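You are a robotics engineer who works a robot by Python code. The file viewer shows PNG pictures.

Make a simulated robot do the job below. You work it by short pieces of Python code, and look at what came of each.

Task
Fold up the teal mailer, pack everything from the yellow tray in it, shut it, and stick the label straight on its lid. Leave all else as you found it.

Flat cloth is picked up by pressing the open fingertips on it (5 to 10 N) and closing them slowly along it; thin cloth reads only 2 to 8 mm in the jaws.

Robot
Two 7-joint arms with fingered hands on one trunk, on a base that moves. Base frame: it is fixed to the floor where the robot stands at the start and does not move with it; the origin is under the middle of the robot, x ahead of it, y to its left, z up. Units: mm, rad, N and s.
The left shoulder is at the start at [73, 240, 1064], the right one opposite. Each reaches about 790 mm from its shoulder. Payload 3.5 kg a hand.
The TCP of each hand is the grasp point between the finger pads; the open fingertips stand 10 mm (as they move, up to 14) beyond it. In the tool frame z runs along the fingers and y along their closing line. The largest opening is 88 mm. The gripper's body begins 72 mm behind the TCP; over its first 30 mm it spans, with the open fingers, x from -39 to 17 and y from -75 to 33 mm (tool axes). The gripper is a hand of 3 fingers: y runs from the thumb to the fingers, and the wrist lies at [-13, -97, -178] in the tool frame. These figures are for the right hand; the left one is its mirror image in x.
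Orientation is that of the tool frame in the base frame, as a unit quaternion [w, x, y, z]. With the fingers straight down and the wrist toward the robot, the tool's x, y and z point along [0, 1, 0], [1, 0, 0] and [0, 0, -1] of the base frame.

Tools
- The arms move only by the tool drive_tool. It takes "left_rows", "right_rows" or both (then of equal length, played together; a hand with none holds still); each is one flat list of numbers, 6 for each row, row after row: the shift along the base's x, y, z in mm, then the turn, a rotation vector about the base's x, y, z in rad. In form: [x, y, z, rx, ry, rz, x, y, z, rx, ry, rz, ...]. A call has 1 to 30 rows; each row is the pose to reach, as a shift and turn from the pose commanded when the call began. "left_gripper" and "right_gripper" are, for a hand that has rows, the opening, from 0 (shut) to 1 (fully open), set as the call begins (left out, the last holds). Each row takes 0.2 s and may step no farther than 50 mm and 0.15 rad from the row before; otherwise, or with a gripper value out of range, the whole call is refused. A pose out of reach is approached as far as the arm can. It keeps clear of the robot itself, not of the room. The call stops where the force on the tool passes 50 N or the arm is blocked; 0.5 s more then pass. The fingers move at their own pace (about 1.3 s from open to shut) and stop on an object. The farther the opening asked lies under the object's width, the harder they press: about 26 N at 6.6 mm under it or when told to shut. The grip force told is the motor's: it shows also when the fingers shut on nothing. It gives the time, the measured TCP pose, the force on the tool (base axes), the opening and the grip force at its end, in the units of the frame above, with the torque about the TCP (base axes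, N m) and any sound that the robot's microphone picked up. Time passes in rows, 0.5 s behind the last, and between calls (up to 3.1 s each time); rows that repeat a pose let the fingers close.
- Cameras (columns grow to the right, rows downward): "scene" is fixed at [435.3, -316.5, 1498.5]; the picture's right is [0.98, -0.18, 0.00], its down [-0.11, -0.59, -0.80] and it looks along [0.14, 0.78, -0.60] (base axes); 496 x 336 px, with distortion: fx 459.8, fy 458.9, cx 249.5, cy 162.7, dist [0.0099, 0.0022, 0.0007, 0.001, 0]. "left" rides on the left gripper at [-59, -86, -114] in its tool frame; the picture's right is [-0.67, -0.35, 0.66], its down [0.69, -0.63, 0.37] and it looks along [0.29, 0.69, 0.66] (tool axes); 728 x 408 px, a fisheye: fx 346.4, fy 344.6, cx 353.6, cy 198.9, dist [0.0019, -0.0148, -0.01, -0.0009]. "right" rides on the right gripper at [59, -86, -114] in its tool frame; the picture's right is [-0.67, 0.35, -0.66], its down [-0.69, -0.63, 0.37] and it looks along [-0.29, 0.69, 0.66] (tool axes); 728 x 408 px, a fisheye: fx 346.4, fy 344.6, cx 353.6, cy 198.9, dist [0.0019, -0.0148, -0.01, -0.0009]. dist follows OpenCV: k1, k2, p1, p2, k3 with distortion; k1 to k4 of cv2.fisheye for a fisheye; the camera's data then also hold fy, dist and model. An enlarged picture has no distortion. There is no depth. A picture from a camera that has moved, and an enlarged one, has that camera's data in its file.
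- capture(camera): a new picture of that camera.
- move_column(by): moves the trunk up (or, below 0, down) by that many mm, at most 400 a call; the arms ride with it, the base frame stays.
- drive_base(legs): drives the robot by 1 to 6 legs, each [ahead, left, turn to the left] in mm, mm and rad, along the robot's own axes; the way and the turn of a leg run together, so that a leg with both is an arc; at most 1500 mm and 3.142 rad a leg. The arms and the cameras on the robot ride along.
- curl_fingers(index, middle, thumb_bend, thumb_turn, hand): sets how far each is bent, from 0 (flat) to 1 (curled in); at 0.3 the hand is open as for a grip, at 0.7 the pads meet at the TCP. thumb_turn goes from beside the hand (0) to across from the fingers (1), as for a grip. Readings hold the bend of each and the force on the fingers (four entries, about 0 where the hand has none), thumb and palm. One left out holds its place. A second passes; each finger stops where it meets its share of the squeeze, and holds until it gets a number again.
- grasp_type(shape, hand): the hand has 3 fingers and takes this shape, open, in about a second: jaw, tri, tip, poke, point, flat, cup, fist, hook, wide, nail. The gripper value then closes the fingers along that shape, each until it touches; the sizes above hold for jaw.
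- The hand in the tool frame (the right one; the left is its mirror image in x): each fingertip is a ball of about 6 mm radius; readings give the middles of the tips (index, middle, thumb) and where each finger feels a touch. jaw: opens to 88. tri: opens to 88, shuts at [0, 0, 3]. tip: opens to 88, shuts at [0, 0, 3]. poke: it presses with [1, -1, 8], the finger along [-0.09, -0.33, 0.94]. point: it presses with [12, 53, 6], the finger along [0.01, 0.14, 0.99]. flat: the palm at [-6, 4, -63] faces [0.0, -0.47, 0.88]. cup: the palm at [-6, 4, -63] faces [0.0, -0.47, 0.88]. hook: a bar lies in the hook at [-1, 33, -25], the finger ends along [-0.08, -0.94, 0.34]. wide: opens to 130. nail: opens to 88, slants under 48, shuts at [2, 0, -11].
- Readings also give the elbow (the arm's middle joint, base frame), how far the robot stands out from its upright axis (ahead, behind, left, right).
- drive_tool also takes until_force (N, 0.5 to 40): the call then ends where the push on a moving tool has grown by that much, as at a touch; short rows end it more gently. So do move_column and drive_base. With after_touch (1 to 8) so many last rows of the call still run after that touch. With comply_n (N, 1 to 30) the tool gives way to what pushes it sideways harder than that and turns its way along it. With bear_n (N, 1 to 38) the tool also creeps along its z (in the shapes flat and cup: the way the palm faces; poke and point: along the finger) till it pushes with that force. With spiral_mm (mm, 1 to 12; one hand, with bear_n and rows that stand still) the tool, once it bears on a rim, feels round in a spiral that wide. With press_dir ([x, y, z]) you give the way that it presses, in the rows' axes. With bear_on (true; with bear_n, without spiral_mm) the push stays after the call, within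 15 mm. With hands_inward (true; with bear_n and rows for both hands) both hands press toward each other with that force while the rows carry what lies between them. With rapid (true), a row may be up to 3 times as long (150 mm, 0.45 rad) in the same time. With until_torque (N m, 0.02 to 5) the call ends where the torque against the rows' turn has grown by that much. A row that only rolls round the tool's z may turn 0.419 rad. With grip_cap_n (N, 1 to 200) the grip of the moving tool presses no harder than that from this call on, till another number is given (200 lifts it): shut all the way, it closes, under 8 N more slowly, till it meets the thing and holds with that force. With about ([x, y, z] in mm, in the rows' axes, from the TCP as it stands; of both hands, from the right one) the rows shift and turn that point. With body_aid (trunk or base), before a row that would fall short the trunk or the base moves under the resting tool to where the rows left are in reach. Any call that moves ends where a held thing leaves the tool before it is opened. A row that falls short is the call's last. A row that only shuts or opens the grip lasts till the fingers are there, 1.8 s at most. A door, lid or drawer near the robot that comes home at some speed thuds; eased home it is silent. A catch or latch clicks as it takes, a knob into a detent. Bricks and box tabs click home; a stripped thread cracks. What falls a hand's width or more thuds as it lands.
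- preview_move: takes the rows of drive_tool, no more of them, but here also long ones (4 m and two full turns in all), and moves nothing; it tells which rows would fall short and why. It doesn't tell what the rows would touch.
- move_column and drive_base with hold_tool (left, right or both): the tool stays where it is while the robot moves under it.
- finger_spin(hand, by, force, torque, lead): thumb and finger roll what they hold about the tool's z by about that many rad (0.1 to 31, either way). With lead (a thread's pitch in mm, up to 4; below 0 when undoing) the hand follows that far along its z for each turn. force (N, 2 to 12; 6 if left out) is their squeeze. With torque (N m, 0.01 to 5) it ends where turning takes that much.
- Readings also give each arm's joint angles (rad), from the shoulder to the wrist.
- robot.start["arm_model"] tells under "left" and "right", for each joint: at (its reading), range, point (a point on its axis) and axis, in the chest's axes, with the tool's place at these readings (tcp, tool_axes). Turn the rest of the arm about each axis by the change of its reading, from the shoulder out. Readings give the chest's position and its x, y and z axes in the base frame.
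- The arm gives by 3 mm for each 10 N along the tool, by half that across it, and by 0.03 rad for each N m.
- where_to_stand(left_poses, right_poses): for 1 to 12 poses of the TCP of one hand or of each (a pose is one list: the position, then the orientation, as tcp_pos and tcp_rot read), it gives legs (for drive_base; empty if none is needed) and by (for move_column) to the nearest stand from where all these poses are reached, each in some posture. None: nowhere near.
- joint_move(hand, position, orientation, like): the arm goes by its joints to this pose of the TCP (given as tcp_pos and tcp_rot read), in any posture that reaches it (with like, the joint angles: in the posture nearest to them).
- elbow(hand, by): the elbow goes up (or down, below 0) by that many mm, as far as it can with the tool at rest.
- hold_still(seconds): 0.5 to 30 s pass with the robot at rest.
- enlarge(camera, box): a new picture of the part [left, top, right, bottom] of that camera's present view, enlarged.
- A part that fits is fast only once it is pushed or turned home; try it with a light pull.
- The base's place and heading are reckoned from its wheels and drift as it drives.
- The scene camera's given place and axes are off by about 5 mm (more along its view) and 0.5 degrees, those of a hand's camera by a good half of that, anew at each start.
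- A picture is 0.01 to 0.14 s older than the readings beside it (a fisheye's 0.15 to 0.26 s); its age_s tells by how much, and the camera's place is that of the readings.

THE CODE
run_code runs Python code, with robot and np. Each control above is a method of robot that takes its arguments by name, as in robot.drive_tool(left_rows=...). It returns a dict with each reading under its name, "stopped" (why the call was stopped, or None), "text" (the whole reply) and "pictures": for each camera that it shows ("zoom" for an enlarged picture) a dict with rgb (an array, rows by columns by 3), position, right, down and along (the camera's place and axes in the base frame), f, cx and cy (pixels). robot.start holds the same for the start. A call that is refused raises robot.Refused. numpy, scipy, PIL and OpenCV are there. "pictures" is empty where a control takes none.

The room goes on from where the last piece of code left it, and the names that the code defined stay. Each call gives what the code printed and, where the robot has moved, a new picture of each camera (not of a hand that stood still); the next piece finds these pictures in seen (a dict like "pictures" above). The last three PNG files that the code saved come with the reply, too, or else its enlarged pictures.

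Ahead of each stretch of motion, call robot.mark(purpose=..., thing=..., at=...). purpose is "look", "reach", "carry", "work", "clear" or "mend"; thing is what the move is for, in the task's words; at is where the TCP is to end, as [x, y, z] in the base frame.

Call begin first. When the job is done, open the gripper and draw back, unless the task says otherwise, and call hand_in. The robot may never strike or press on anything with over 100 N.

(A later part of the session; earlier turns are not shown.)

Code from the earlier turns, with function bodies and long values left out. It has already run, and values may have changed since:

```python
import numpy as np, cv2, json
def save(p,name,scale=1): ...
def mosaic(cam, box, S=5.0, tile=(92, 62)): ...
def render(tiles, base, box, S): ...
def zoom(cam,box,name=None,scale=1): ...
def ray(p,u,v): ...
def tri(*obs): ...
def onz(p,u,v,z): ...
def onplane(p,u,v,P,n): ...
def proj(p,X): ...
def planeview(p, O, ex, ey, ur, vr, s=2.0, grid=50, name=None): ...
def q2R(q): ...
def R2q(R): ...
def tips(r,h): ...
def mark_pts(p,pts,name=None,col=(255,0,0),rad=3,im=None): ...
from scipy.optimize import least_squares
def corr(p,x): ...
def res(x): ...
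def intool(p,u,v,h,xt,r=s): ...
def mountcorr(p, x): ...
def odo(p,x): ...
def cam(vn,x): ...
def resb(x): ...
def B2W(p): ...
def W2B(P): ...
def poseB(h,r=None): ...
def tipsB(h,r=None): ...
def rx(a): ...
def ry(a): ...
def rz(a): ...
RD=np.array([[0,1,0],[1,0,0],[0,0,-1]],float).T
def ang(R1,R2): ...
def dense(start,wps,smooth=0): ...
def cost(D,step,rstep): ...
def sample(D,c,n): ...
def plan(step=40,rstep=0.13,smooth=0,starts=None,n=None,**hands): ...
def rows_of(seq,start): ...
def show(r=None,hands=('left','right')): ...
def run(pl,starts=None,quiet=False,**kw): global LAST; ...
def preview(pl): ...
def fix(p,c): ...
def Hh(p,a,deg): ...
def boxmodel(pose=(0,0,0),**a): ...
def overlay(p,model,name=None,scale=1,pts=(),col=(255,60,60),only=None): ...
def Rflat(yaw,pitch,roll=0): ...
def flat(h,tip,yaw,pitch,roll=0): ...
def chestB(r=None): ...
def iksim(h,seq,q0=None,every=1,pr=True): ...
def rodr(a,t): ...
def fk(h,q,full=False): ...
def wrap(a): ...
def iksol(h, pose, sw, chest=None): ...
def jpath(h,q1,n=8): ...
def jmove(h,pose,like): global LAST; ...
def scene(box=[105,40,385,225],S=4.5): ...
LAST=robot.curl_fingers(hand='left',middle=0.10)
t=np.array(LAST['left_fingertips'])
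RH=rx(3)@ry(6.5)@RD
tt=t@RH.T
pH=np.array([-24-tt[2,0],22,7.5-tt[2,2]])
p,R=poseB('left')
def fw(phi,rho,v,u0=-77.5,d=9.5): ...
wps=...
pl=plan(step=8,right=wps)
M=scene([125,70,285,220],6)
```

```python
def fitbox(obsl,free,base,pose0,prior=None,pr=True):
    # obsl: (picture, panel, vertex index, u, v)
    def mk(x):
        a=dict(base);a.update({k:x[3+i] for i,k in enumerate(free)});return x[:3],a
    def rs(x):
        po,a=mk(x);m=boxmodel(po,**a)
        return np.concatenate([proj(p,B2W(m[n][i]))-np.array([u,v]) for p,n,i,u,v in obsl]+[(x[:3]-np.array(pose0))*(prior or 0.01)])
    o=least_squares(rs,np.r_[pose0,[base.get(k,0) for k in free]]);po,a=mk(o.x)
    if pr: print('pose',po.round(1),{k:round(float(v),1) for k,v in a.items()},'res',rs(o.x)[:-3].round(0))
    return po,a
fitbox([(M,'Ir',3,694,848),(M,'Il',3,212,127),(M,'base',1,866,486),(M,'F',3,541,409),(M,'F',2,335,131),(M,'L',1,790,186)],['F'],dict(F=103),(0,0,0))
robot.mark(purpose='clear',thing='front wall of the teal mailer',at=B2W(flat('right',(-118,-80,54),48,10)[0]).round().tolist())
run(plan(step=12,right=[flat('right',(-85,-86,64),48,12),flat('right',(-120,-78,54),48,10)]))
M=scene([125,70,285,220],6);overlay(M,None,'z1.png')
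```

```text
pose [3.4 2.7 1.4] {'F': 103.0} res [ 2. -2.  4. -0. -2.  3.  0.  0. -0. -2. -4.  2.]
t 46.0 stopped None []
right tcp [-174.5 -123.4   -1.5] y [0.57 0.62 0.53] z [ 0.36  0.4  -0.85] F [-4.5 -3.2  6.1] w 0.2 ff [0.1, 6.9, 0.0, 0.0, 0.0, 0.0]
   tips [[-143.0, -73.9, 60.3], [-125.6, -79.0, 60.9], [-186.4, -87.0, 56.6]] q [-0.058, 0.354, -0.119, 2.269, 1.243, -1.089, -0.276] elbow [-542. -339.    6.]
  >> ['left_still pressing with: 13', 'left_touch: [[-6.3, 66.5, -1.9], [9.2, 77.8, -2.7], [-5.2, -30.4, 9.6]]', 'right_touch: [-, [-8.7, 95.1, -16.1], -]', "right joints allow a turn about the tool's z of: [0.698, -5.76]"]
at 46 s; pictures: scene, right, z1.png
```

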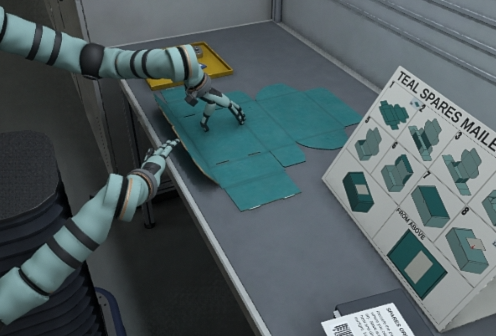

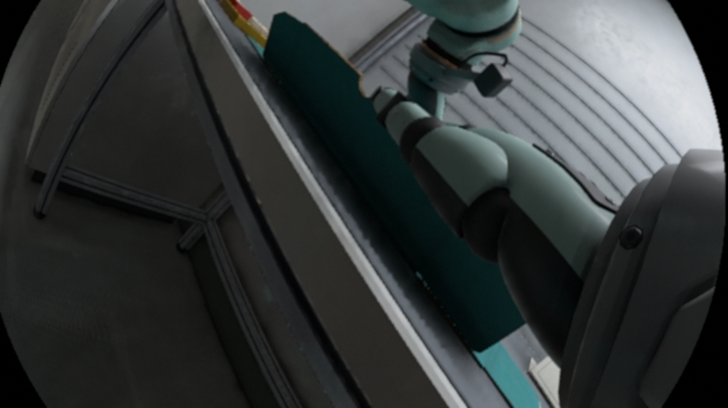

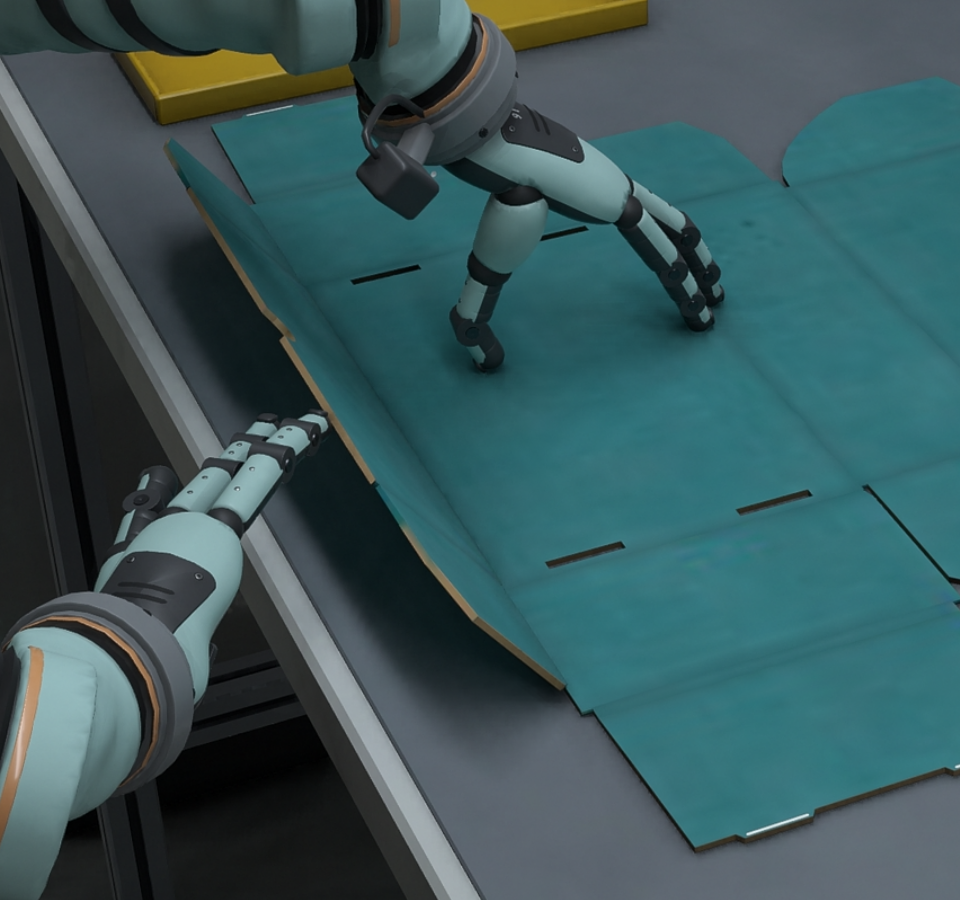

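```python
p,R=poseB('right')
robot.mark(purpose='clear',thing='front wall of the teal mailer',at=B2W(p+[-20,0,6]).round().tolist())
run(plan(step=8,right=[(p+[-6,0,7],R),(p+[-20,0,6],R)]))
M=scene([125,70,285,220],6);overlay(M,boxmodel((3.4,2.7,1.4),F=55),'z1.png')
```

```text
t 47.1 stopped None []
right tcp [-192.4 -121.8   -0.8] y [0.58 0.63 0.51] z [ 0.34  0.38 -0.86] F [-0.6 -0.1 -0.5] w 0.2 ff [0.0, 0.0, 0.0, 0.0, 0.1, 0.0]
   tips [[-159.7, -71.3, 59.6], [-139.0, -80.2, 52.9], [-203.1, -84.5, 56.9]] q [-0.105, 0.363, -0.129, 2.332, 1.216, -1.112, -0.236] elbow [-562. -342.    7.]
  >> ['left_still pressing with: 13', 'left_touch: [[-7.2, 66.8, -2.0], [8.5, 78.2, -2.1], [-4.8, -30.8, 9.4]]', "right joints allow a turn about the tool's z of: [0.698, -5.585]"]
at 47 s; pictures: scene, right, z1.png
```

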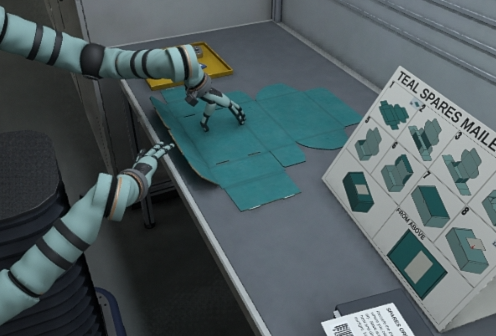

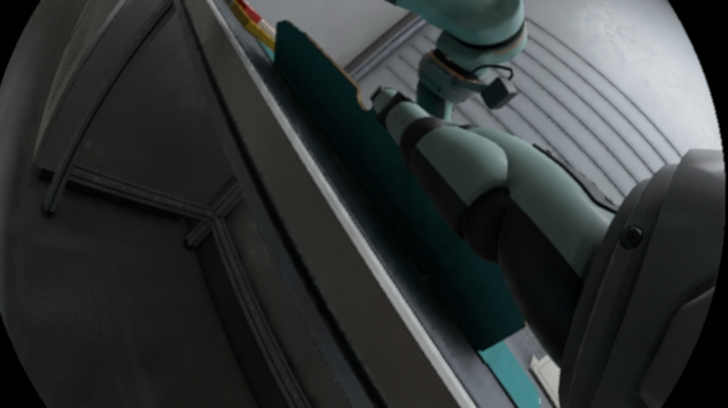

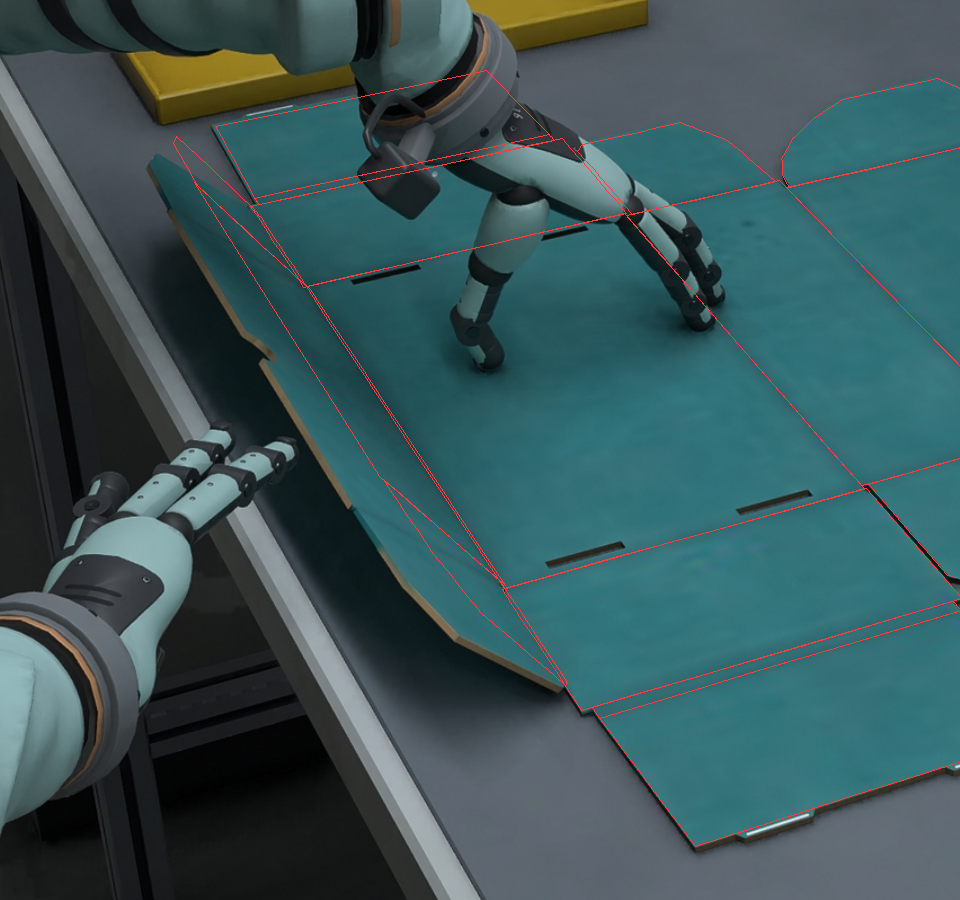

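```python
POSE=np.array([3.4,2.7,1.4])
def bx(p,pose=None):
    po=POSE if pose is None else pose
    return rz(po[2])@np.asarray(p,float)+np.r_[po[:2],0]
def fwb(phi,rho,v,d=9.0): return bx(fw(phi,rho,v,-76.5,d))
p,R=poseB('left');RH=rx(2)@ry(5.5)@RD
robot.mark(purpose='reach',thing='front wall of the teal mailer',at=B2W(flat('right',fwb(36,60,-45),48,8)[0]).round().tolist())
pl=plan(step=14,smooth=6,left=[(p+[2,1,10],R),(p+[44,20,10],RH),(p+[47,21,2.5],RH)],right=[flat('right',fwb(33,74,-62),48,8),flat('right',fwb(35,60,-48),48,8)])
run(pl,quiet=True)
p,R=poseB('left');run({'left':[(p,R)]*5},bear_n=13,bear_on=True)
wps=[flat('right',fwb(a,60,-45),48,8+max(0,a-60)*0.33) for a in range(45,156,10)]
robot.mark(purpose='work',thing='front wall of the teal mailer',at=B2W(wps[-1][0]).round().tolist())
pl=plan(step=9,right=wps);pl['right']+=[pl['right'][-1]]*5;preview(pl)
run(pl);show(hands=['left']);CR=pl['right'][-1]
M=scene([125,70,285,220],6);overlay(M,boxmodel(POSE,F=152),'z1.png')
```

```text
t 49.4 stopped None [('left_mean force', [0.45, 0.2, 9.29]), ('right_mean force', [0.03, -0.21, -0.12])]
left tcp [12.2 26.2  6.1] y [ 0.99  0.01 -0.1 ] z [-0.1   0.06 -0.99] F [ 0.9 -0.  13. ] w 82.5 ff [0.1, 5.4, 0.0, 0.0, 7.6, 0.0]
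   tips [[80.8, 19.5, 6.7], [90.6, 34.9, 4.3], [-16.4, 25.7, 8.7]] q [1.096, 0.279, -0.75, 1.372, 1.004, -1.894, 1.52] elbow [-241.  251.  135.]
  >> ['left_mean force: [0.45, 0.2, 9.29]', 'left_still pressing with: 13', 'left_touch: [-, [8.5, 77.6, -1.8], [-2.2, -30.6, 8.1]]', 'right_mean force: [0.03, -0.21, -0.12]', "left joints allow a turn about the tool's z of: [1.745, -1.222]"]
21 rows: every row is in reach
right fingertips at the last pose, as now bent (base frame): [[502.0, 599.0, 902.0], [522.0, 597.0, 897.0], [463.0, 580.0, 919.0]]
t 54.1 stopped None [('left_mean force', [11.85, 4.53, 12.03]), ('right_mean force', [-13.56, -9.24, 11.05])]
right tcp [-90.  -99.4  23.1] y [0.64 0.76 0.09] z [ 0.07  0.07 -1.  ] F [-16.   -2.7  13.4] w 0.2 ff [0.0, 20.7, 0.0, 0.0, 0.0, 0.0]
   tips [[-46.9, -31.8, 51.9], [-29.3, -31.8, 53.2], [-88.1, -44.7, 66.0]] q [0.552, 0.415, -0.274, 1.997, 1.299, -1.763, 0.387] elbow [-355. -334.   43.]
  >> ['left_mean force: [11.85, 4.53, 12.03]', 'left_still pressing with: 13', 'left_touch: [[-5.7, 66.6, -4.1], -, [-3.0, -29.7, 8.1]]', 'right_mean force: [-13.56, -9.24, 11.05]', 'right_touch: [-, [-5.7, 98.6, -22.0], -]', "right joints allow a turn about the tool's z of: [1.571, -2.793]"]
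t 54.1 stopped None [('left_mean force', [11.85, 4.53, 12.03]), ('right_mean force', [-13.56, -9.24, 11.05])]
left tcp [14.4 25.9  5.6] y [ 0.99  0.   -0.13] z [-0.13  0.05 -0.99] F [12.7 -0.3 11.4] w 79.7 ff [5.9, 0.3, 0.1, 0.0, 31.6, 0.0]
   tips [[80.8, 19.2, 4.1], [95.4, 36.2, 5.4], [-13.8, 25.6, 8.0]] q [1.103, 0.278, -0.74, 1.347, 1.025, -1.888, 1.501] elbow [-238.  251.  141.]
  >> ['left_mean force: [11.85, 4.53, 12.03]', 'left_still pressing with: 13', 'left_touch: [[-5.7, 66.6, -4.1], -, [-3.0, -29.7, 8.1]]', 'right_mean force: [-13.56, -9.24, 11.05]', 'right_touch: [-, [-5.7, 98.6, -22.0], -]', "right joints allow a turn about the tool's z of: [1.571, -2.793]"]
at 54 s; pictures: scene, right, left, z1.png
```

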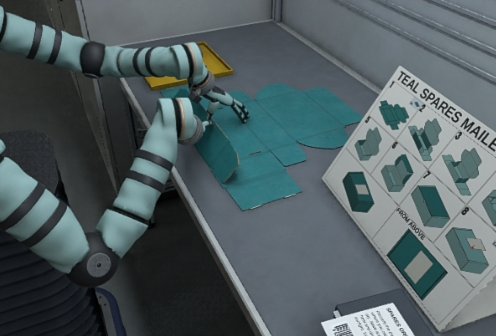

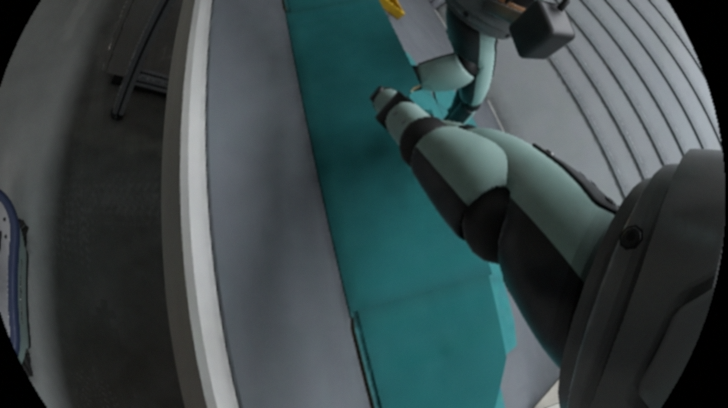

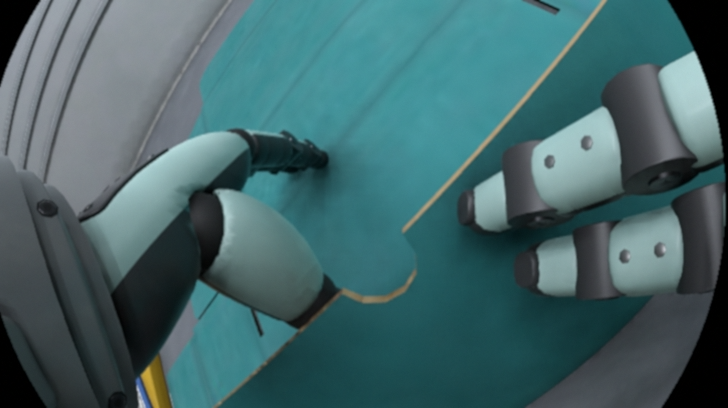

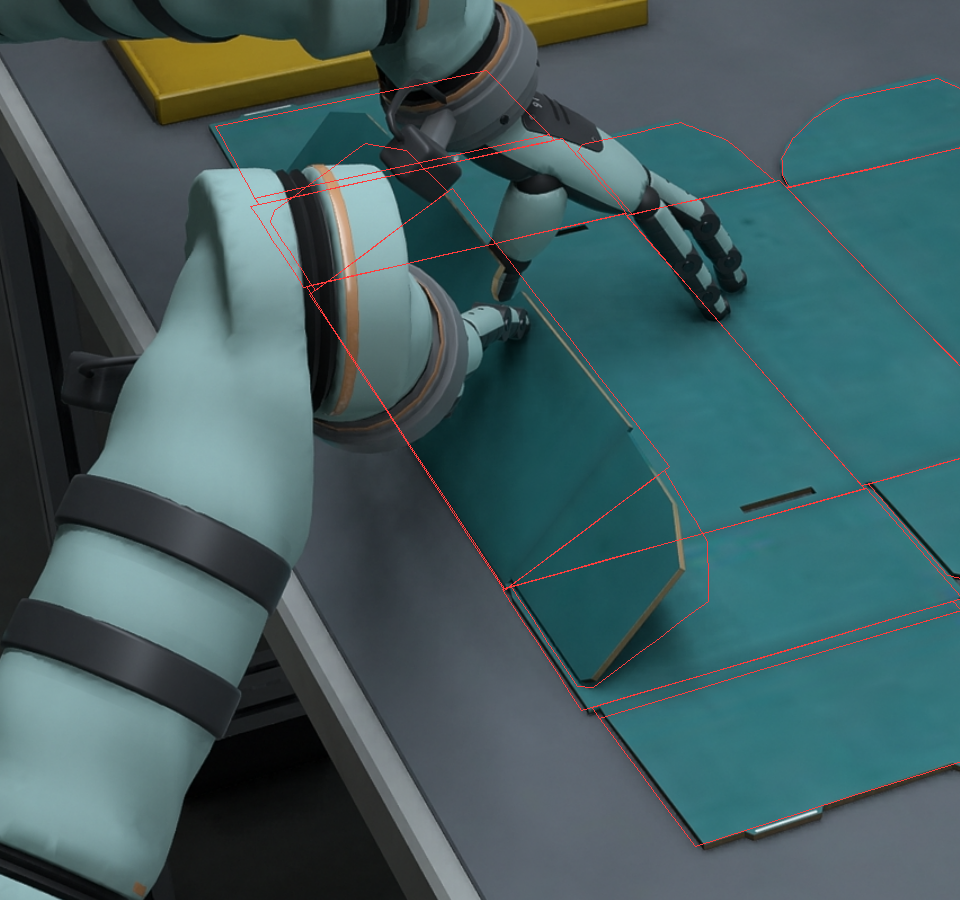

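```python
class Stop(Exception): pass
CMD={}
def run(pl,starts=None,quiet=False,ok=False,**kw):
    global LAST
    st={h:(starts or {}).get(h) or poseB(h) for h in pl}
    N=len(next(iter(pl.values())));k=int(np.ceil(N/30));i=0
    for j in range(k):
        m=int(np.ceil((N-i)/(k-j)))
        args={h+'_rows':rows_of(pl[h][i:i+m],st[h]) for h in pl}
        LAST=robot.drive_tool(**args,**kw)
        st={h:pl[h][i+m-1] for h in pl};i+=m
        if LAST['stopped']: break
    for h in pl: CMD[h]=st[h] if not LAST['stopped'] else poseB(h)
    if not quiet or LAST['stopped']: show(hands=list(pl))
    if LAST['stopped'] and not ok and 'until_force' not in kw: raise Stop(LAST['stopped'])
    return LAST
wps=[flat('right',fwb(a,58,-45),48,8+max(0,a-60)*0.33) for a in range(135,54,-10)]
robot.mark(purpose='mend',thing='front wall of the teal mailer',at=B2W(wps[-1][0]).round().tolist())
pl=plan(step=12,starts={'right':CR},right=wps);pl['right']+=[pl['right'][-1]]*3
run(pl,starts={'right':CR});show(hands=['left'])
M=scene([125,70,285,220],6);overlay(M,boxmodel(POSE+[2,0,0],F=65),'z1.png')
```

```text
t 56.4 stopped None [('left_mean force', [3.33, 1.28, 12.79]), ('right_mean force', [0.09, 0.02, 0.01])]
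right tcp [-164.7  -85.8  -17.2] y [0.55 0.62 0.55] z [ 0.36  0.42 -0.83] F [ 0.3 -0.9  0.3] w 0.2 ff [0.0, 0.1, 0.1, 0.1, 0.0, 0.0]
   tips [[-135.0, -37.0, 46.0], [-114.7, -43.5, 45.8], [-178.0, -50.8, 41.3]] q [-0.028, 0.288, -0.209, 2.197, 1.155, -1.016, -0.33] elbow [-535. -317.   -4.]
  >> ['left_mean force: [3.33, 1.28, 12.79]', 'left_still pressing with: 13', 'left_touch: [[-9.0, 64.6, -2.0], [8.8, 78.7, -1.8], [-3.1, -30.9, 9.2]]', 'right_mean force: [0.09, 0.02, 0.01]', "right joints allow a turn about the tool's z of: [0.524, -5.76]"]
t 56.4 stopped None [('left_mean force', [3.33, 1.28, 12.79]), ('right_mean force', [0.09, 0.02, 0.01])]
left tcp [13.5 25.   7.4] y [ 0.99  0.01 -0.1 ] z [-0.1   0.05 -0.99] F [ 4.4  1.  12.5] w 79.4 ff [0.7, 4.8, 0.1, 0.1, 7.5, 0.0]
   tips [[78.9, 16.9, 5.5], [90.6, 33.9, 6.1], [-15.1, 25.3, 9.0]] q [1.096, 0.279, -0.749, 1.375, 1.002, -1.895, 1.522] elbow [-238.  251.  137.]
  >> ['left_mean force: [3.33, 1.28, 12.79]', 'left_still pressing with: 13', 'left_touch: [[-9.0, 64.6, -2.0], [8.8, 78.7, -1.8], [-3.1, -30.9, 9.2]]', 'right_mean force: [0.09, 0.02, 0.01]', "right joints allow a turn about the tool's z of: [0.524, -5.76]"]
at 56 s; pictures: scene, right, z1.png
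```

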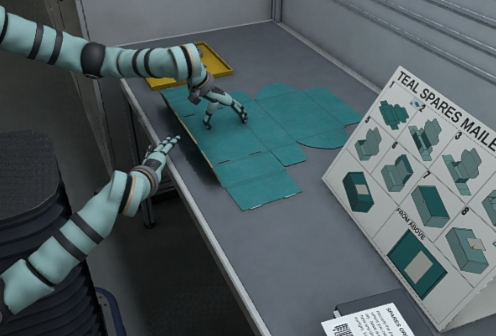

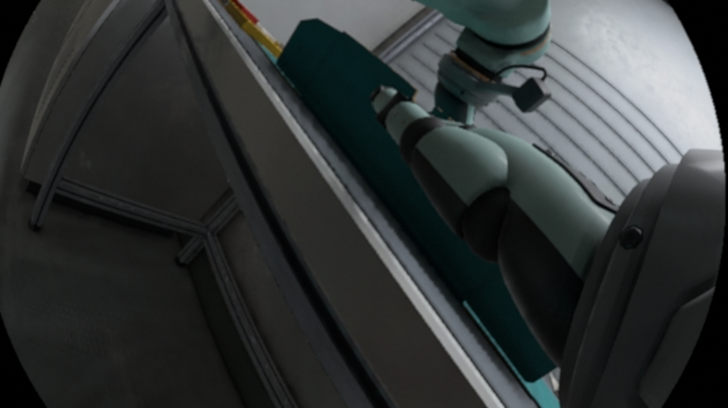

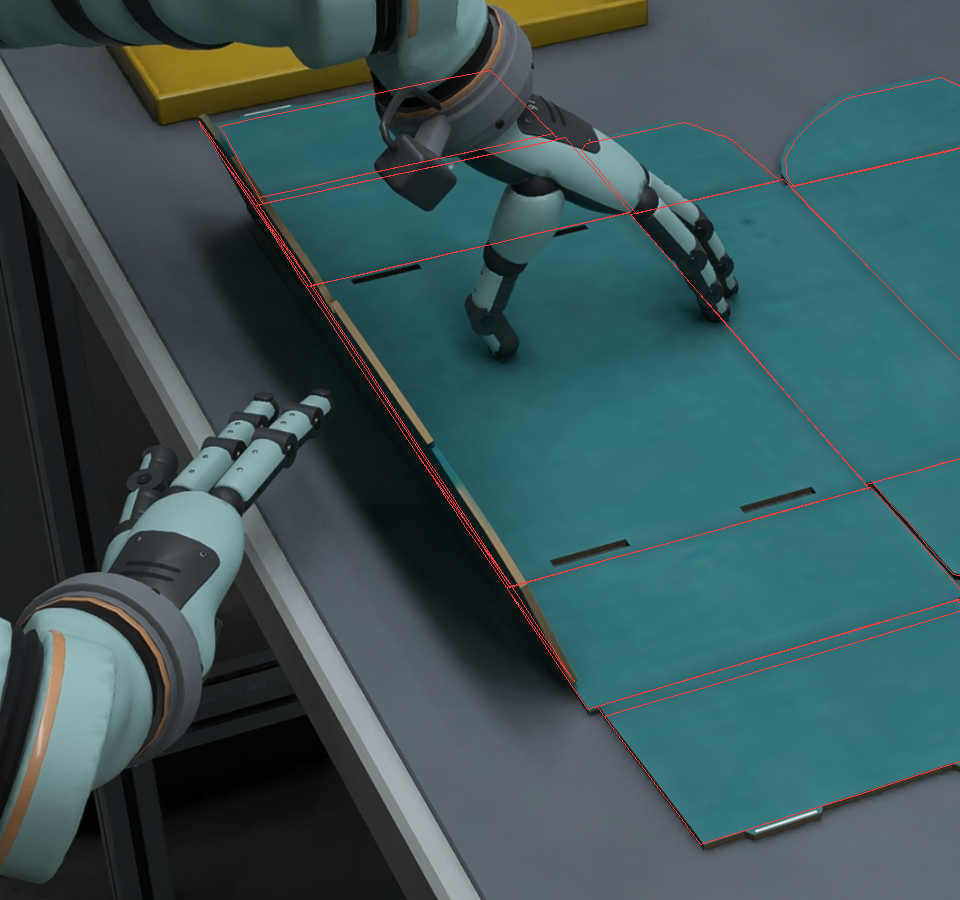

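```python
POSE,_=fitbox([(M,'Ir',3,702,846),(M,'base',1,870,483),(M,'F',3,433,443),(M,'L',1,788,185),(M,'EBl',3,683,123)],['F'],dict(F=70),POSE)
p,R=poseB('left');RH=rx(2)@ry(5.5)@RD
robot.mark(purpose='mend',thing='base of the teal mailer',at=B2W([54,40,8]).round().tolist())
pl=plan(step=12,smooth=6,left=[(p+[3,1,9],R),((50,39,16),RH),((54,40,9.5),RH)])
run(pl,ok=True)
```

```text
pose [5.3 2.9 1.6] {'F': 69.9} res [ 1. -2. -1.  4. -1. -1.  0.  2. -0. -1.]
t 57.4 stopped stopped in row 3 (left hand): the held thing left the tool; the commanded pose is now the measured one []
left tcp [21.  28.5 10.1] y [ 0.99  0.01 -0.11] z [-0.11  0.06 -0.99] F [ 0.4  0.4 -0.1] w 79.5 ff [0.0, 0.0, 0.0, 0.0, 0.1, 0.1]
   tips [[86.1, 21.1, 9.0], [101.6, 38.8, 10.2], [-8.6, 29.5, 12.1]] q [1.108, 0.283, -0.738, 1.358, 1.011, -1.892, 1.499] elbow [-235.  248.  144.]
  >> ["left joints allow a turn about the tool's z of: [1.745, -1.222]", 'stopped in row 3 (left hand): the held thing left the tool; the commanded pose is now the measured one']
at 57 s; pictures: scene, left
```

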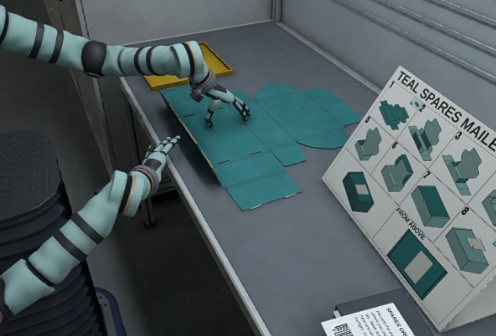

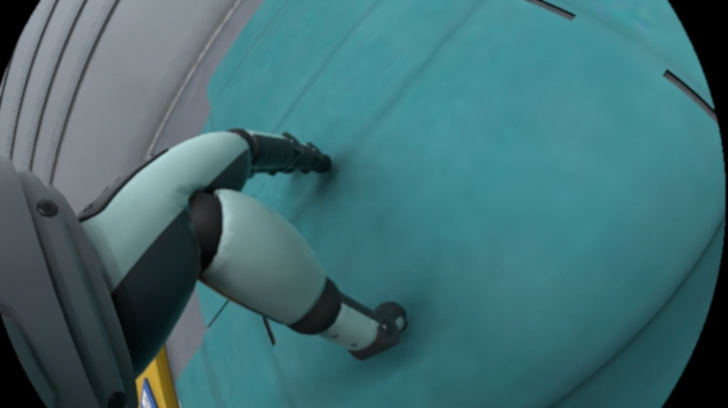

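```python
def go(step=40,rstep=0.13,smooth=0,starts=None,hold=0,quiet=False,lift=False,kw=None,**hands):
    pl=plan(step=step,rstep=rstep,smooth=smooth,starts=starts,**hands)
    for h in pl: pl[h]+= [pl[h][-1]]*hold
    r=run(pl,starts=starts,quiet=quiet,ok=lift,**(kw or {}))
    if lift and r['stopped']:
        if 'held thing left' not in r['stopped']: raise Stop(r['stopped'])
        rest={}
        for h in pl:
            p=poseB(h)[0];i=int(np.argmin([np.linalg.norm(x[0]-p) for x in pl[h]]));rest[h]=pl[h][min(i+1,len(pl[h])-1):]
        r=run(plan(step=step,rstep=rstep,**rest),quiet=quiet,**(kw or {}))
    return r
def press(h,n,k=5,**kw):
    p,R=poseB(h);return run({h:[(p,R)]*k},bear_n=n,bear_on=True,**kw)
go(step=14,smooth=6,left=[((28,31,15),RH),((50,39,15),RH),((54,40,9.5),RH)],quiet=True)
press('left',13)
assert tipsB('left')[2,0]>18
wps=[flat('right',fwb(a,60,-40),48,8+max(0,a-60)*0.33) for a in list(range(67,158,10))]
robot.mark(purpose='work',thing='front wall of the teal mailer',at=B2W(wps[-1][0]).round().tolist())
go(step=11,right=wps,hold=3);show(hands=['left'])
M=scene([125,70,285,220],6);overlay(M,boxmodel(POSE,F=152),'z1.png')
```

```text
t 60.5 stopped None [('left_mean force', [1.03, 0.37, 10.88]), ('right_mean force', [-0.11, 0.01, -0.05])]
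left tcp [52.  38.8  5. ] y [ 1.   0.  -0.1] z [-0.1   0.03 -0.99] F [ 2.  -0.4 12.9] w 81.2 ff [0.3, 1.4, 0.1, 0.0, 11.7, 0.0]
   tips [[119.3, 31.6, 4.6], [130.3, 48.1, 4.4], [22.4, 39.8, 6.7]] q [1.154, 0.283, -0.728, 1.203, 0.97, -1.723, 1.368] elbow [-231.  245.  152.]
  >> ['left_mean force: [1.03, 0.37, 10.88]', 'left_still pressing with: 13', 'left_touch: [-, [8.7, 77.1, -2.2], [-0.9, -31.4, 7.5]]', 'right_mean force: [-0.11, 0.01, -0.05]', "left joints allow a turn about the tool's z of: [1.396, -1.047]"]
t 63.3 stopped None [('left_mean force', [1.76, 0.05, 12.53]), ('right_mean force', [-6.12, -2.12, 8.33])]
right tcp [-84.8 -94.8  20. ] y [0.66 0.75 0.05] z [ 0.04  0.04 -1.  ] F [-5.8  1.  11. ] w 0.2 ff [0.0, 12.1, 0.1, 0.1, 0.0, 0.1]
   tips [[-39.6, -27.4, 45.8], [-20.1, -33.5, 43.2], [-80.6, -39.1, 61.3]] q [0.585, 0.405, -0.297, 1.963, 1.29, -1.798, 0.435] elbow [-349. -330.   48.]
  >> ['left_mean force: [1.76, 0.05, 12.53]', 'left_still pressing with: 13', 'left_touch: [[-6.2, 62.8, -0.2], [8.8, 77.4, -1.4], [-2.8, -30.9, 8.3]]', 'right_mean force: [-6.12, -2.12, 8.33]', 'right_touch: [-, [-8.8, 91.5, -15.8], -]', "right joints allow a turn about the tool's z of: [1.396, -2.618]"]
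t 63.3 stopped None [('left_mean force', [1.76, 0.05, 12.53]), ('right_mean force', [-6.12, -2.12, 8.33])]
left tcp [51.5 39.2  6.1] y [ 1.    0.   -0.09] z [-0.09  0.03 -1.  ] F [ 2.5 -0.9 13. ] w 76.6 ff [3.6, 1.2, 0.0, 0.0, 8.9, 0.0]
   tips [[114.4, 33.3, 4.4], [129.8, 49.1, 5.2], [24.1, 39.9, 7.2]] q [1.152, 0.284, -0.73, 1.206, 0.965, -1.716, 1.367] elbow [-230.  248.  152.]
  >> ['left_mean force: [1.76, 0.05, 12.53]', 'left_still pressing with: 13', 'left_touch: [[-6.2, 62.8, -0.2], [8.8, 77.4, -1.4], [-2.8, -30.9, 8.3]]', 'right_mean force: [-6.12, -2.12, 8.33]', 'right_touch: [-, [-8.8, 91.5, -15.8], -]', "right joints allow a turn about the tool's z of: [1.396, -2.618]"]
at 63 s; pictures: scene, right, left, z1.png
```

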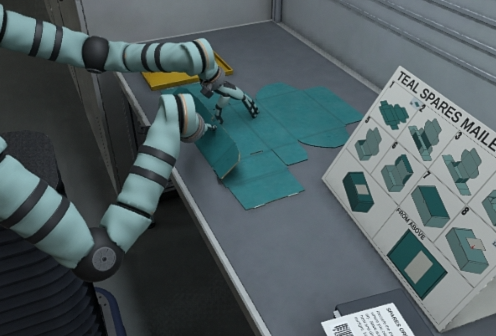

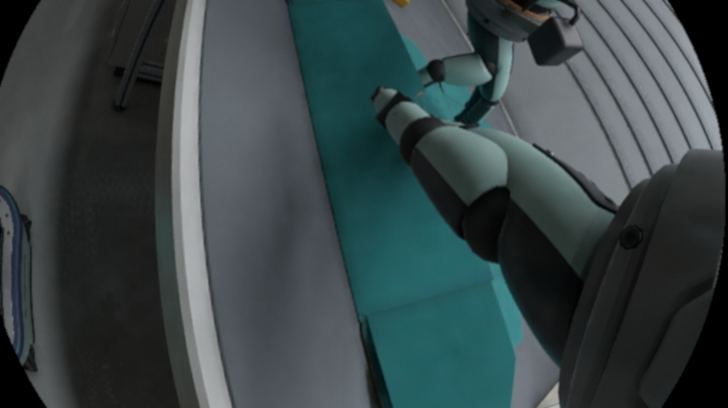

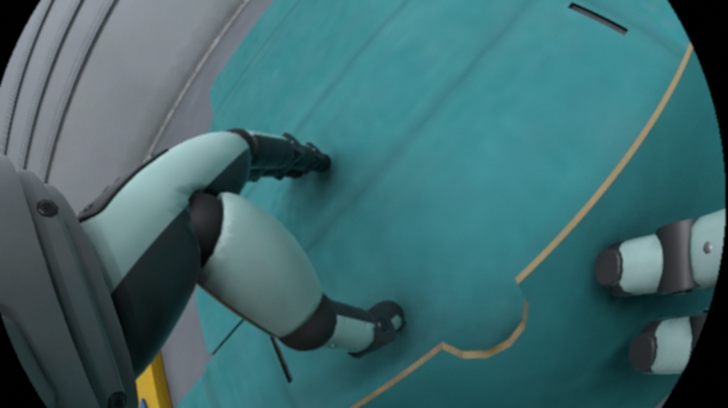

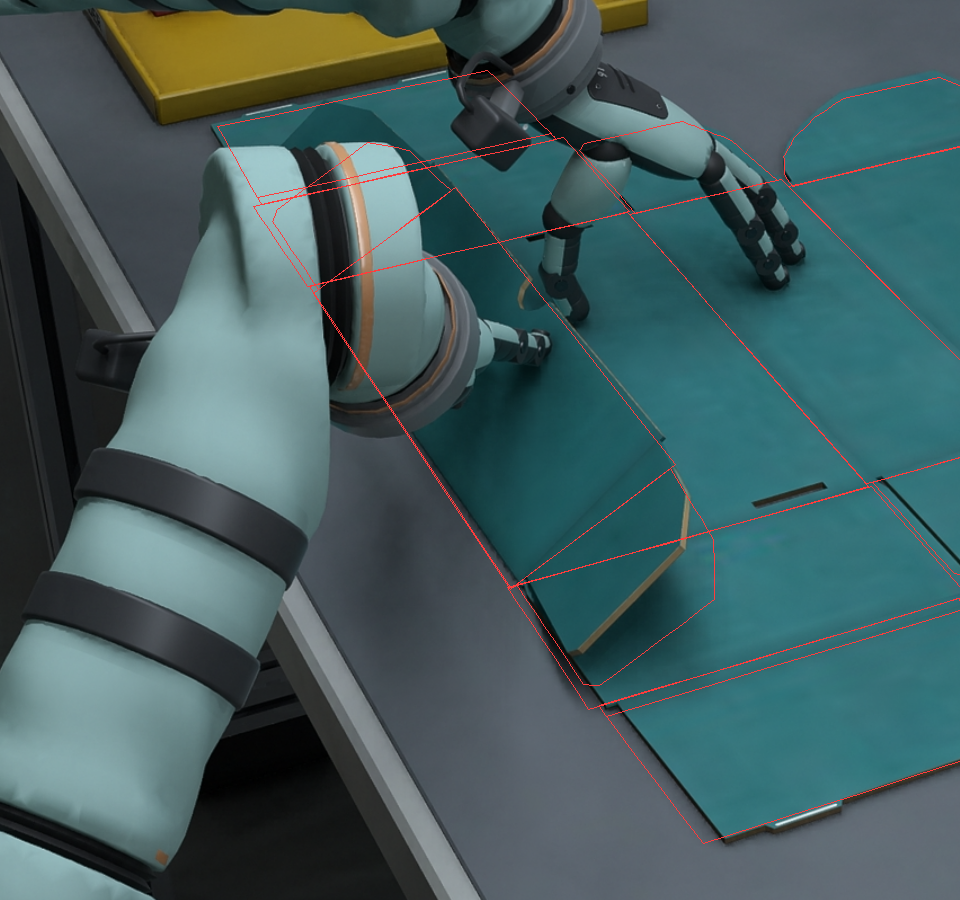

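```python
P2,a=fitbox([(M,'Ir',3,724,839),(M,'base',1,879,479),(M,'F',3,664,439),(M,'L',1,786,181),(M,'EFr',3,685,546),(M,'EFr',2,581,651),(M,'Il',3,211,129)],['F','EFr'],dict(F=137,EFr=-10),POSE)
z=fix(zoom('scene',[200,150,245,195]),'scene');overlay(z,boxmodel(P2,**a),'z1.png',2)
zr=fix(zoom('right',[320,270,440,400]),'right');overlay(zr,None,'z2.png',1.3)
```

```text
pose [8.  4.4 2.8] {'F': 141.3, 'EFr': -15.6} res [ 2. -3. -2.  1.  3. -1. -1.  1. -3.  3. -0.  1.  1. -1.]
at 63 s; pictures: z1.png, z2.png
```

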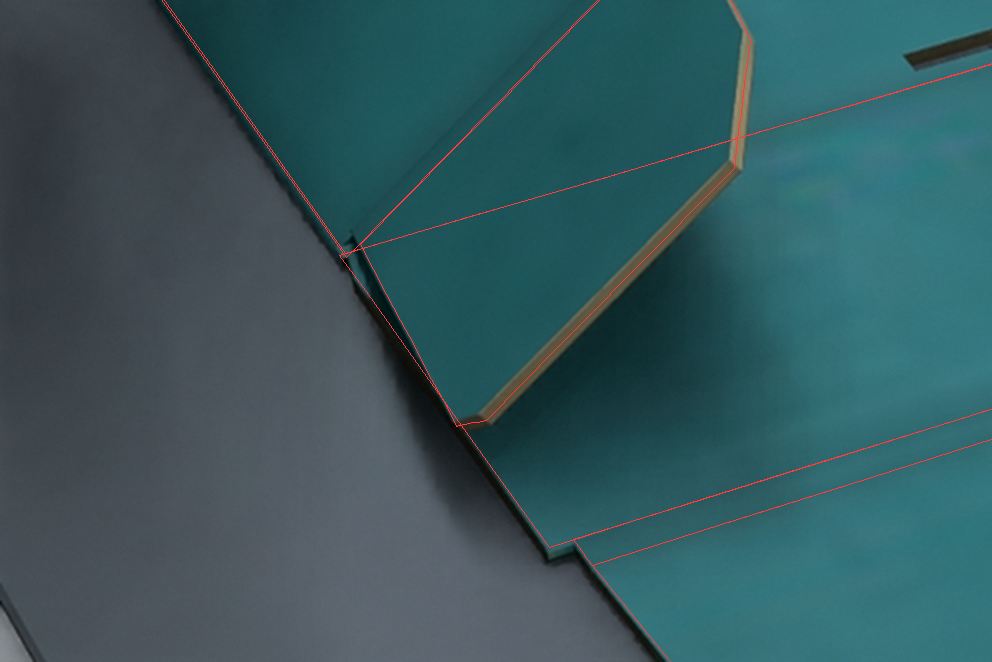

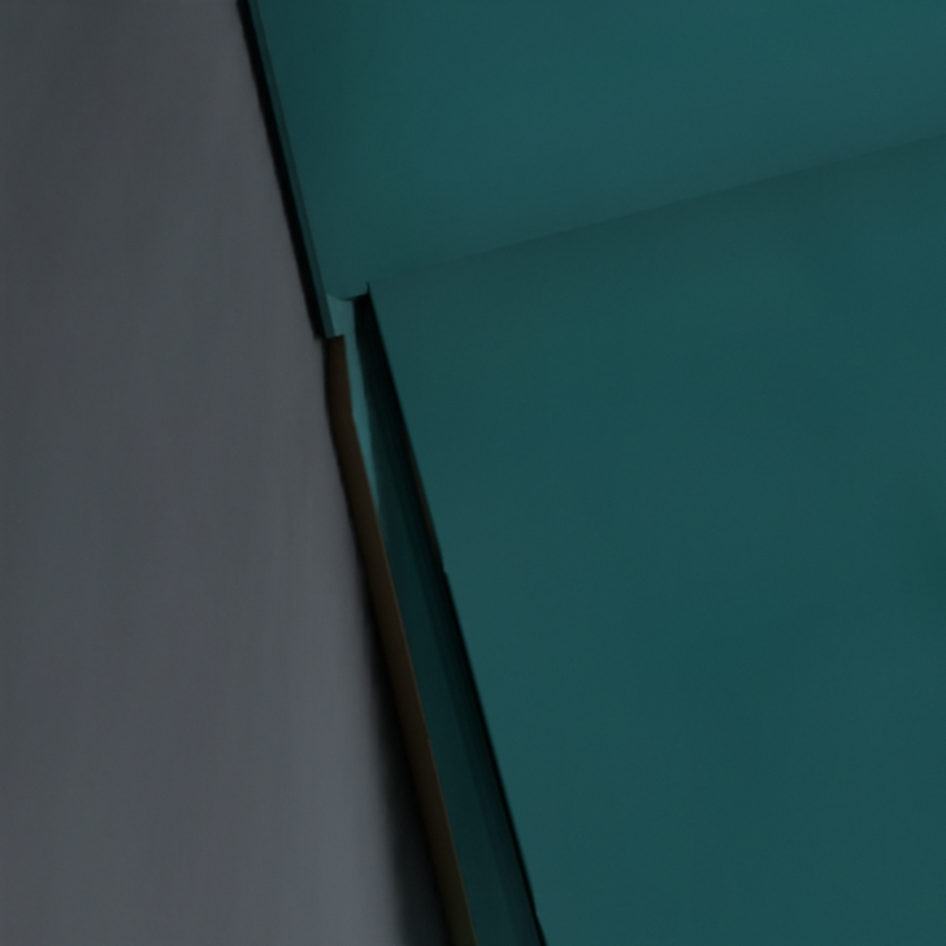

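```python
POSE=P2
for i in range(2):
    LAST=robot.hold_still(seconds=2);print(LAST['right_mean force'],poseB('right')[0].round(1))
wps=[flat('right',fwb(a,60,-42),48,8+max(0,a-60)*0.33) for a in (140,125,110,95,80,68)]
robot.mark(purpose='clear',thing='front wall of the teal mailer',at=B2W(wps[-1][0]).round().tolist())
go(step=14,starts={'right':CMD['right']},right=wps);show(hands=['left'])
M=scene([125,70,285,220],6);overlay(M,boxmodel(POSE,F=80),'z1.png')
```

```text
[-7.07, -1.0, 8.57] [-85.2 -94.7  19.5]
[-5.82, 1.02, 9.98] [-84.5 -94.5  20.1]
t 69.0 stopped None []
right tcp [-148.8  -86.6   -6.5] y [0.58 0.64 0.51] z [ 0.34  0.38 -0.86] F [0.5 0.4 0.2] w 0.2 ff [0.0, 0.0, 0.0, 0.0, 0.1, 0.0]
   tips [[-116.8, -35.4, 53.6], [-96.4, -41.4, 52.2], [-160.0, -49.0, 50.9]] q [0.056, 0.29, -0.199, 2.199, 1.119, -1.127, -0.188] elbow [-508. -317.   -7.]
  >> ['left_still pressing with: 13', 'left_touch: [[-7.5, 63.9, -1.2], [7.9, 75.4, -0.1], [-0.9, -32.9, 7.3]]', "right joints allow a turn about the tool's z of: [0.524, -5.76]"]
t 69.0 stopped None []
left tcp [51.6 38.9  6. ] y [ 1.    0.   -0.09] z [-0.09  0.03 -1.  ] F [-0.5  0.  12.6] w 79.3 ff [1.8, 1.8, 0.1, 0.0, 8.9, 0.0]
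   tips [[115.5, 31.9, 4.3], [126.5, 47.2, 5.3], [21.6, 40.1, 8.0]] q [1.154, 0.284, -0.728, 1.208, 0.967, -1.724, 1.37] elbow [-230.  248.  152.]
  >> ['left_still pressing with: 13', 'left_touch: [[-7.5, 63.9, -1.2], [7.9, 75.4, -0.1], [-0.9, -32.9, 7.3]]', "right joints allow a turn about the tool's z of: [0.524, -5.76]"]
at 69 s; pictures: scene, right, z1.png
```

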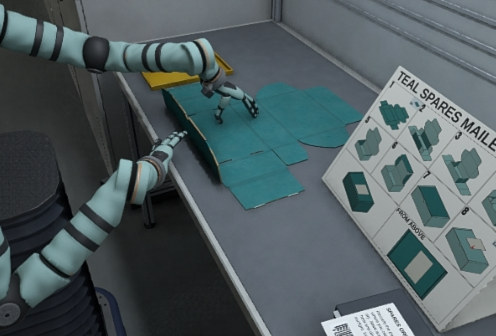

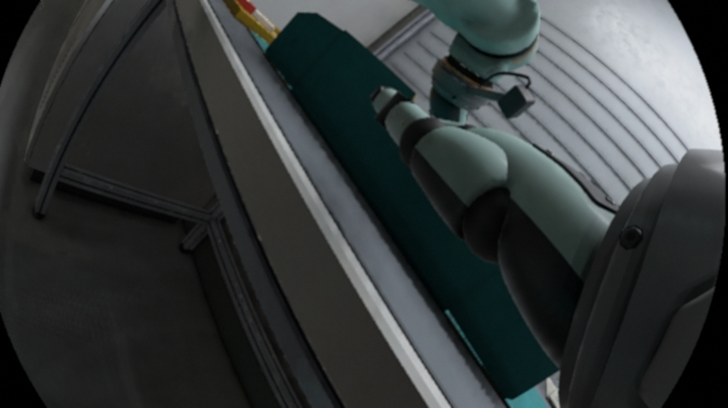

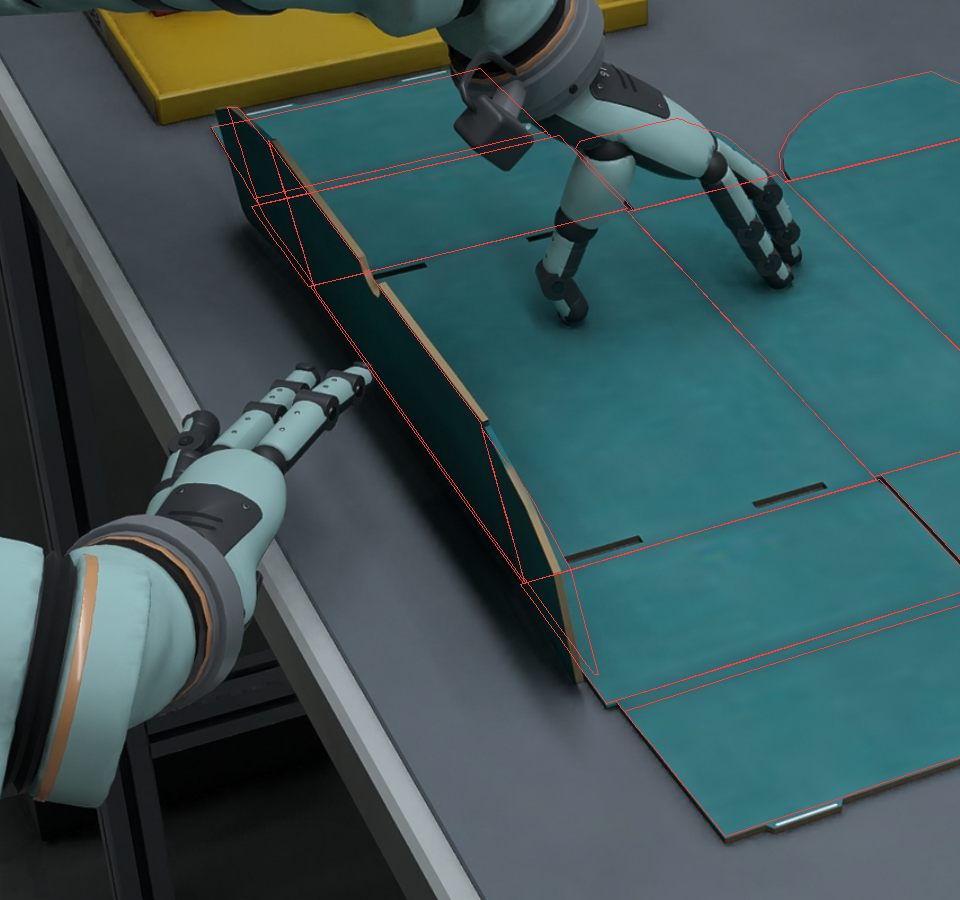

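```python
p,R=poseB('left');t=np.array(LAST['left_fingertips'])
RP=rx(2)@ry(5)@RD;TH=np.array([-0.3,-29,3.6])
def thumbpose(tip,R): return (np.asarray(tip,float)-R@TH,R)
robot.mark(purpose='reach',thing='teal mailer',at=B2W(thumbpose((-48,-15,10.5),RP)[0]).round().tolist())
hands=dict(left=[(p+[-2,-2,10],R),thumbpose((0,20,20),RP),thumbpose((-38,-12,15),RP),thumbpose((-48,-15,10.5),RP)],
 right=[flat('right',(-122,-62,75),50,12),flat('right',(-110,-140,120),56,15),flat('right',(-20,-225,112),66,16),flat('right',(70,-232,55),72,16)])
preview(plan(step=30,smooth=24,**hands))
go(step=30,smooth=24,lift=True,**hands)
```

```text
13 rows: every row is in reach
left fingertips at the last pose, as now bent (base frame): [[583.0, 630.0, 867.0], [590.0, 648.0, 868.0], [489.0, 617.0, 870.0]]
right fingertips at the last pose, as now bent (base frame): [[634.0, 423.0, 922.0], [653.0, 430.0, 921.0], [606.0, 386.0, 923.0]]
t 70.1 stopped stopped in row 4 (left hand): the held thing left the tool; the commanded pose is now the measured one []
left tcp [45.5 33.9 11. ] y [ 1.    0.   -0.09] z [-0.09  0.04 -1.  ] F [0.7 0.  0.5] w 80.3 ff [0.0, 0.1, 0.0, 0.1, 0.1, 0.1]
   tips [[111.7, 27.0, 11.2], [122.6, 43.1, 10.0], [17.1, 35.2, 13.4]] q [1.145, 0.279, -0.724, 1.248, 0.976, -1.77, 1.405] elbow [-230.  248.  150.]
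right tcp [-168.7 -121.    25.1] y [0.55 0.68 0.49] z [ 0.31  0.38 -0.87] F [-0.3  0.1 -0.4] w 0.2 ff [0.0, 0.1, 0.0, 0.0, 0.1, 0.0]
   tips [[-138.2, -67.0, 83.6], [-117.7, -72.0, 82.0], [-180.8, -82.7, 81.9]] q [0.049, 0.443, -0.115, 2.318, 1.295, -1.218, -0.096] elbow [-506. -363.   10.]
  >> ["left joints allow a turn about the tool's z of: [1.571, -1.047]", "right joints allow a turn about the tool's z of: [0.873, -4.363]", 'stopped in row 4 (left hand): the held thing left the tool; the commanded pose is now the measured one']
t 73.5 stopped None []
left tcp [-17.8 -13.8  10.6] y [ 1.    0.   -0.08] z [-0.08  0.03 -1.  ] F [ 0.  -0.3  0. ] w 79.3 ff [0.0, 0.0, 0.0, 0.1, 0.0, 0.0]
   tips [[46.6, -20.8, 10.2], [59.4, -4.6, 10.3], [-46.2, -12.4, 12.7]] q [1.08, 0.22, -0.789, 1.468, 1.005, -1.997, 1.672] elbow [-245.  236.  127.]
right tcp [  38.9 -299.5    2.3] y [0.28 0.86 0.43] z [ 0.14  0.41 -0.9 ] F [-0.1  0.1 -0.1] w 0.2 ff [0.0, 0.0, 0.1, 0.0, 0.0, 0.0]
   tips [[49.0, -235.0, 57.0], [70.0, -232.4, 54.8], [14.9, -265.0, 57.7]] q [0.887, 0.672, -0.052, 0.738, 2.239, -1.78, -0.956] elbow [-281. -383.  145.]
  >> ["left joints allow a turn about the tool's z of: [2.094, -1.222]", "right joints allow a turn about the tool's z of: [3.665, -0.175]"]
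at 74 s; pictures: scene, right, left
```

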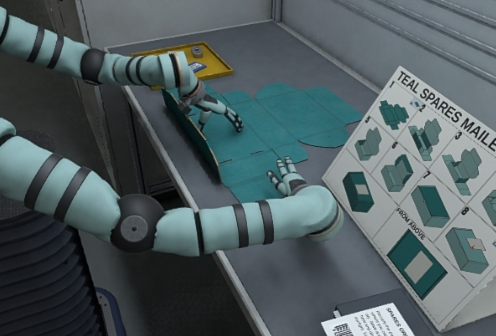

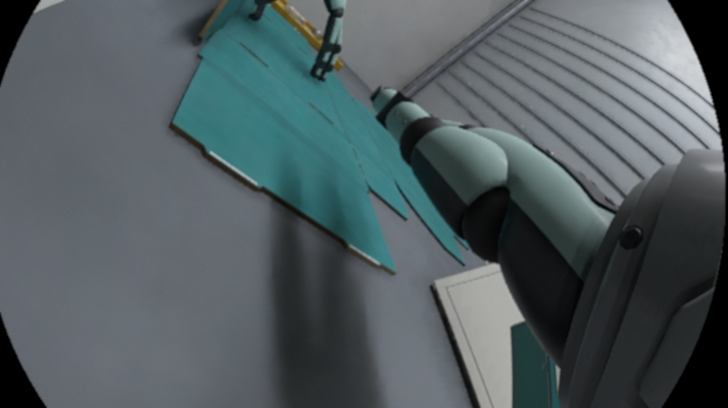

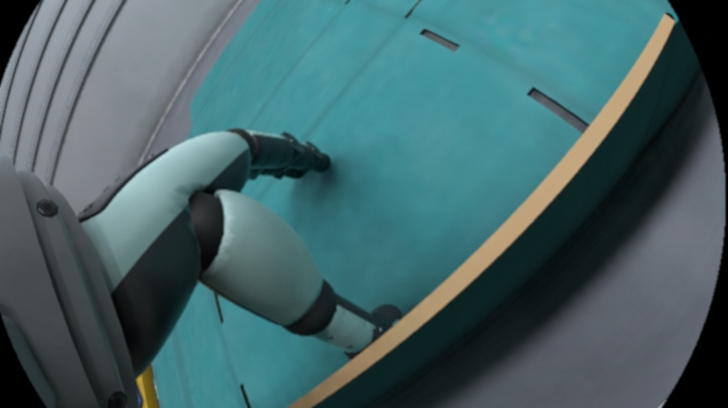

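```python
p,R=poseB('left')
e=p+[-133,-15,-1.5]
robot.mark(purpose='work',thing='teal mailer',at=B2W(e).round().tolist())
seq=[(p+[-5,0,-1.5],R),(p+[-10,-0.5,-1.5],R),(p+[-16,-2,-1.5],R),(p+[-24,-4,-1.5],R)]+[(p+[-24,-4,-1.5]+np.array([-109,-11,0])*t,R) for t in (0.1,0.22,0.35,0.48,0.61,0.73,0.84,0.93,0.98,1.0)]
run({'left':seq})
M=scene([90,60,330,230],5);overlay(M,boxmodel((-115,-8,1.6),F=80),'z1.png')
```

```text
t 77.4 stopped None []
left tcp [-151.6  -29.7   10.1] y [ 1.    0.   -0.08] z [-0.08  0.03 -1.  ] F [ 0.9  0.2 -0.1] w 83.2 ff [0.0, 0.1, 0.1, 0.0, 0.3, 0.0]
   tips [[-87.3, -36.7, 9.6], [-74.5, -20.5, 9.6], [-184.0, -23.9, 12.1]] q [0.937, 0.215, -0.949, 1.927, 1.274, -2.531, 2.265] elbow [-274.  241.   91.]
  >> ['left_touch: [-, -, [1.9, -40.4, 3.2]]', "left joints allow a turn about the tool's z of: [3.316, -0.175]"]
at 77 s; pictures: scene, left, z1.png
```

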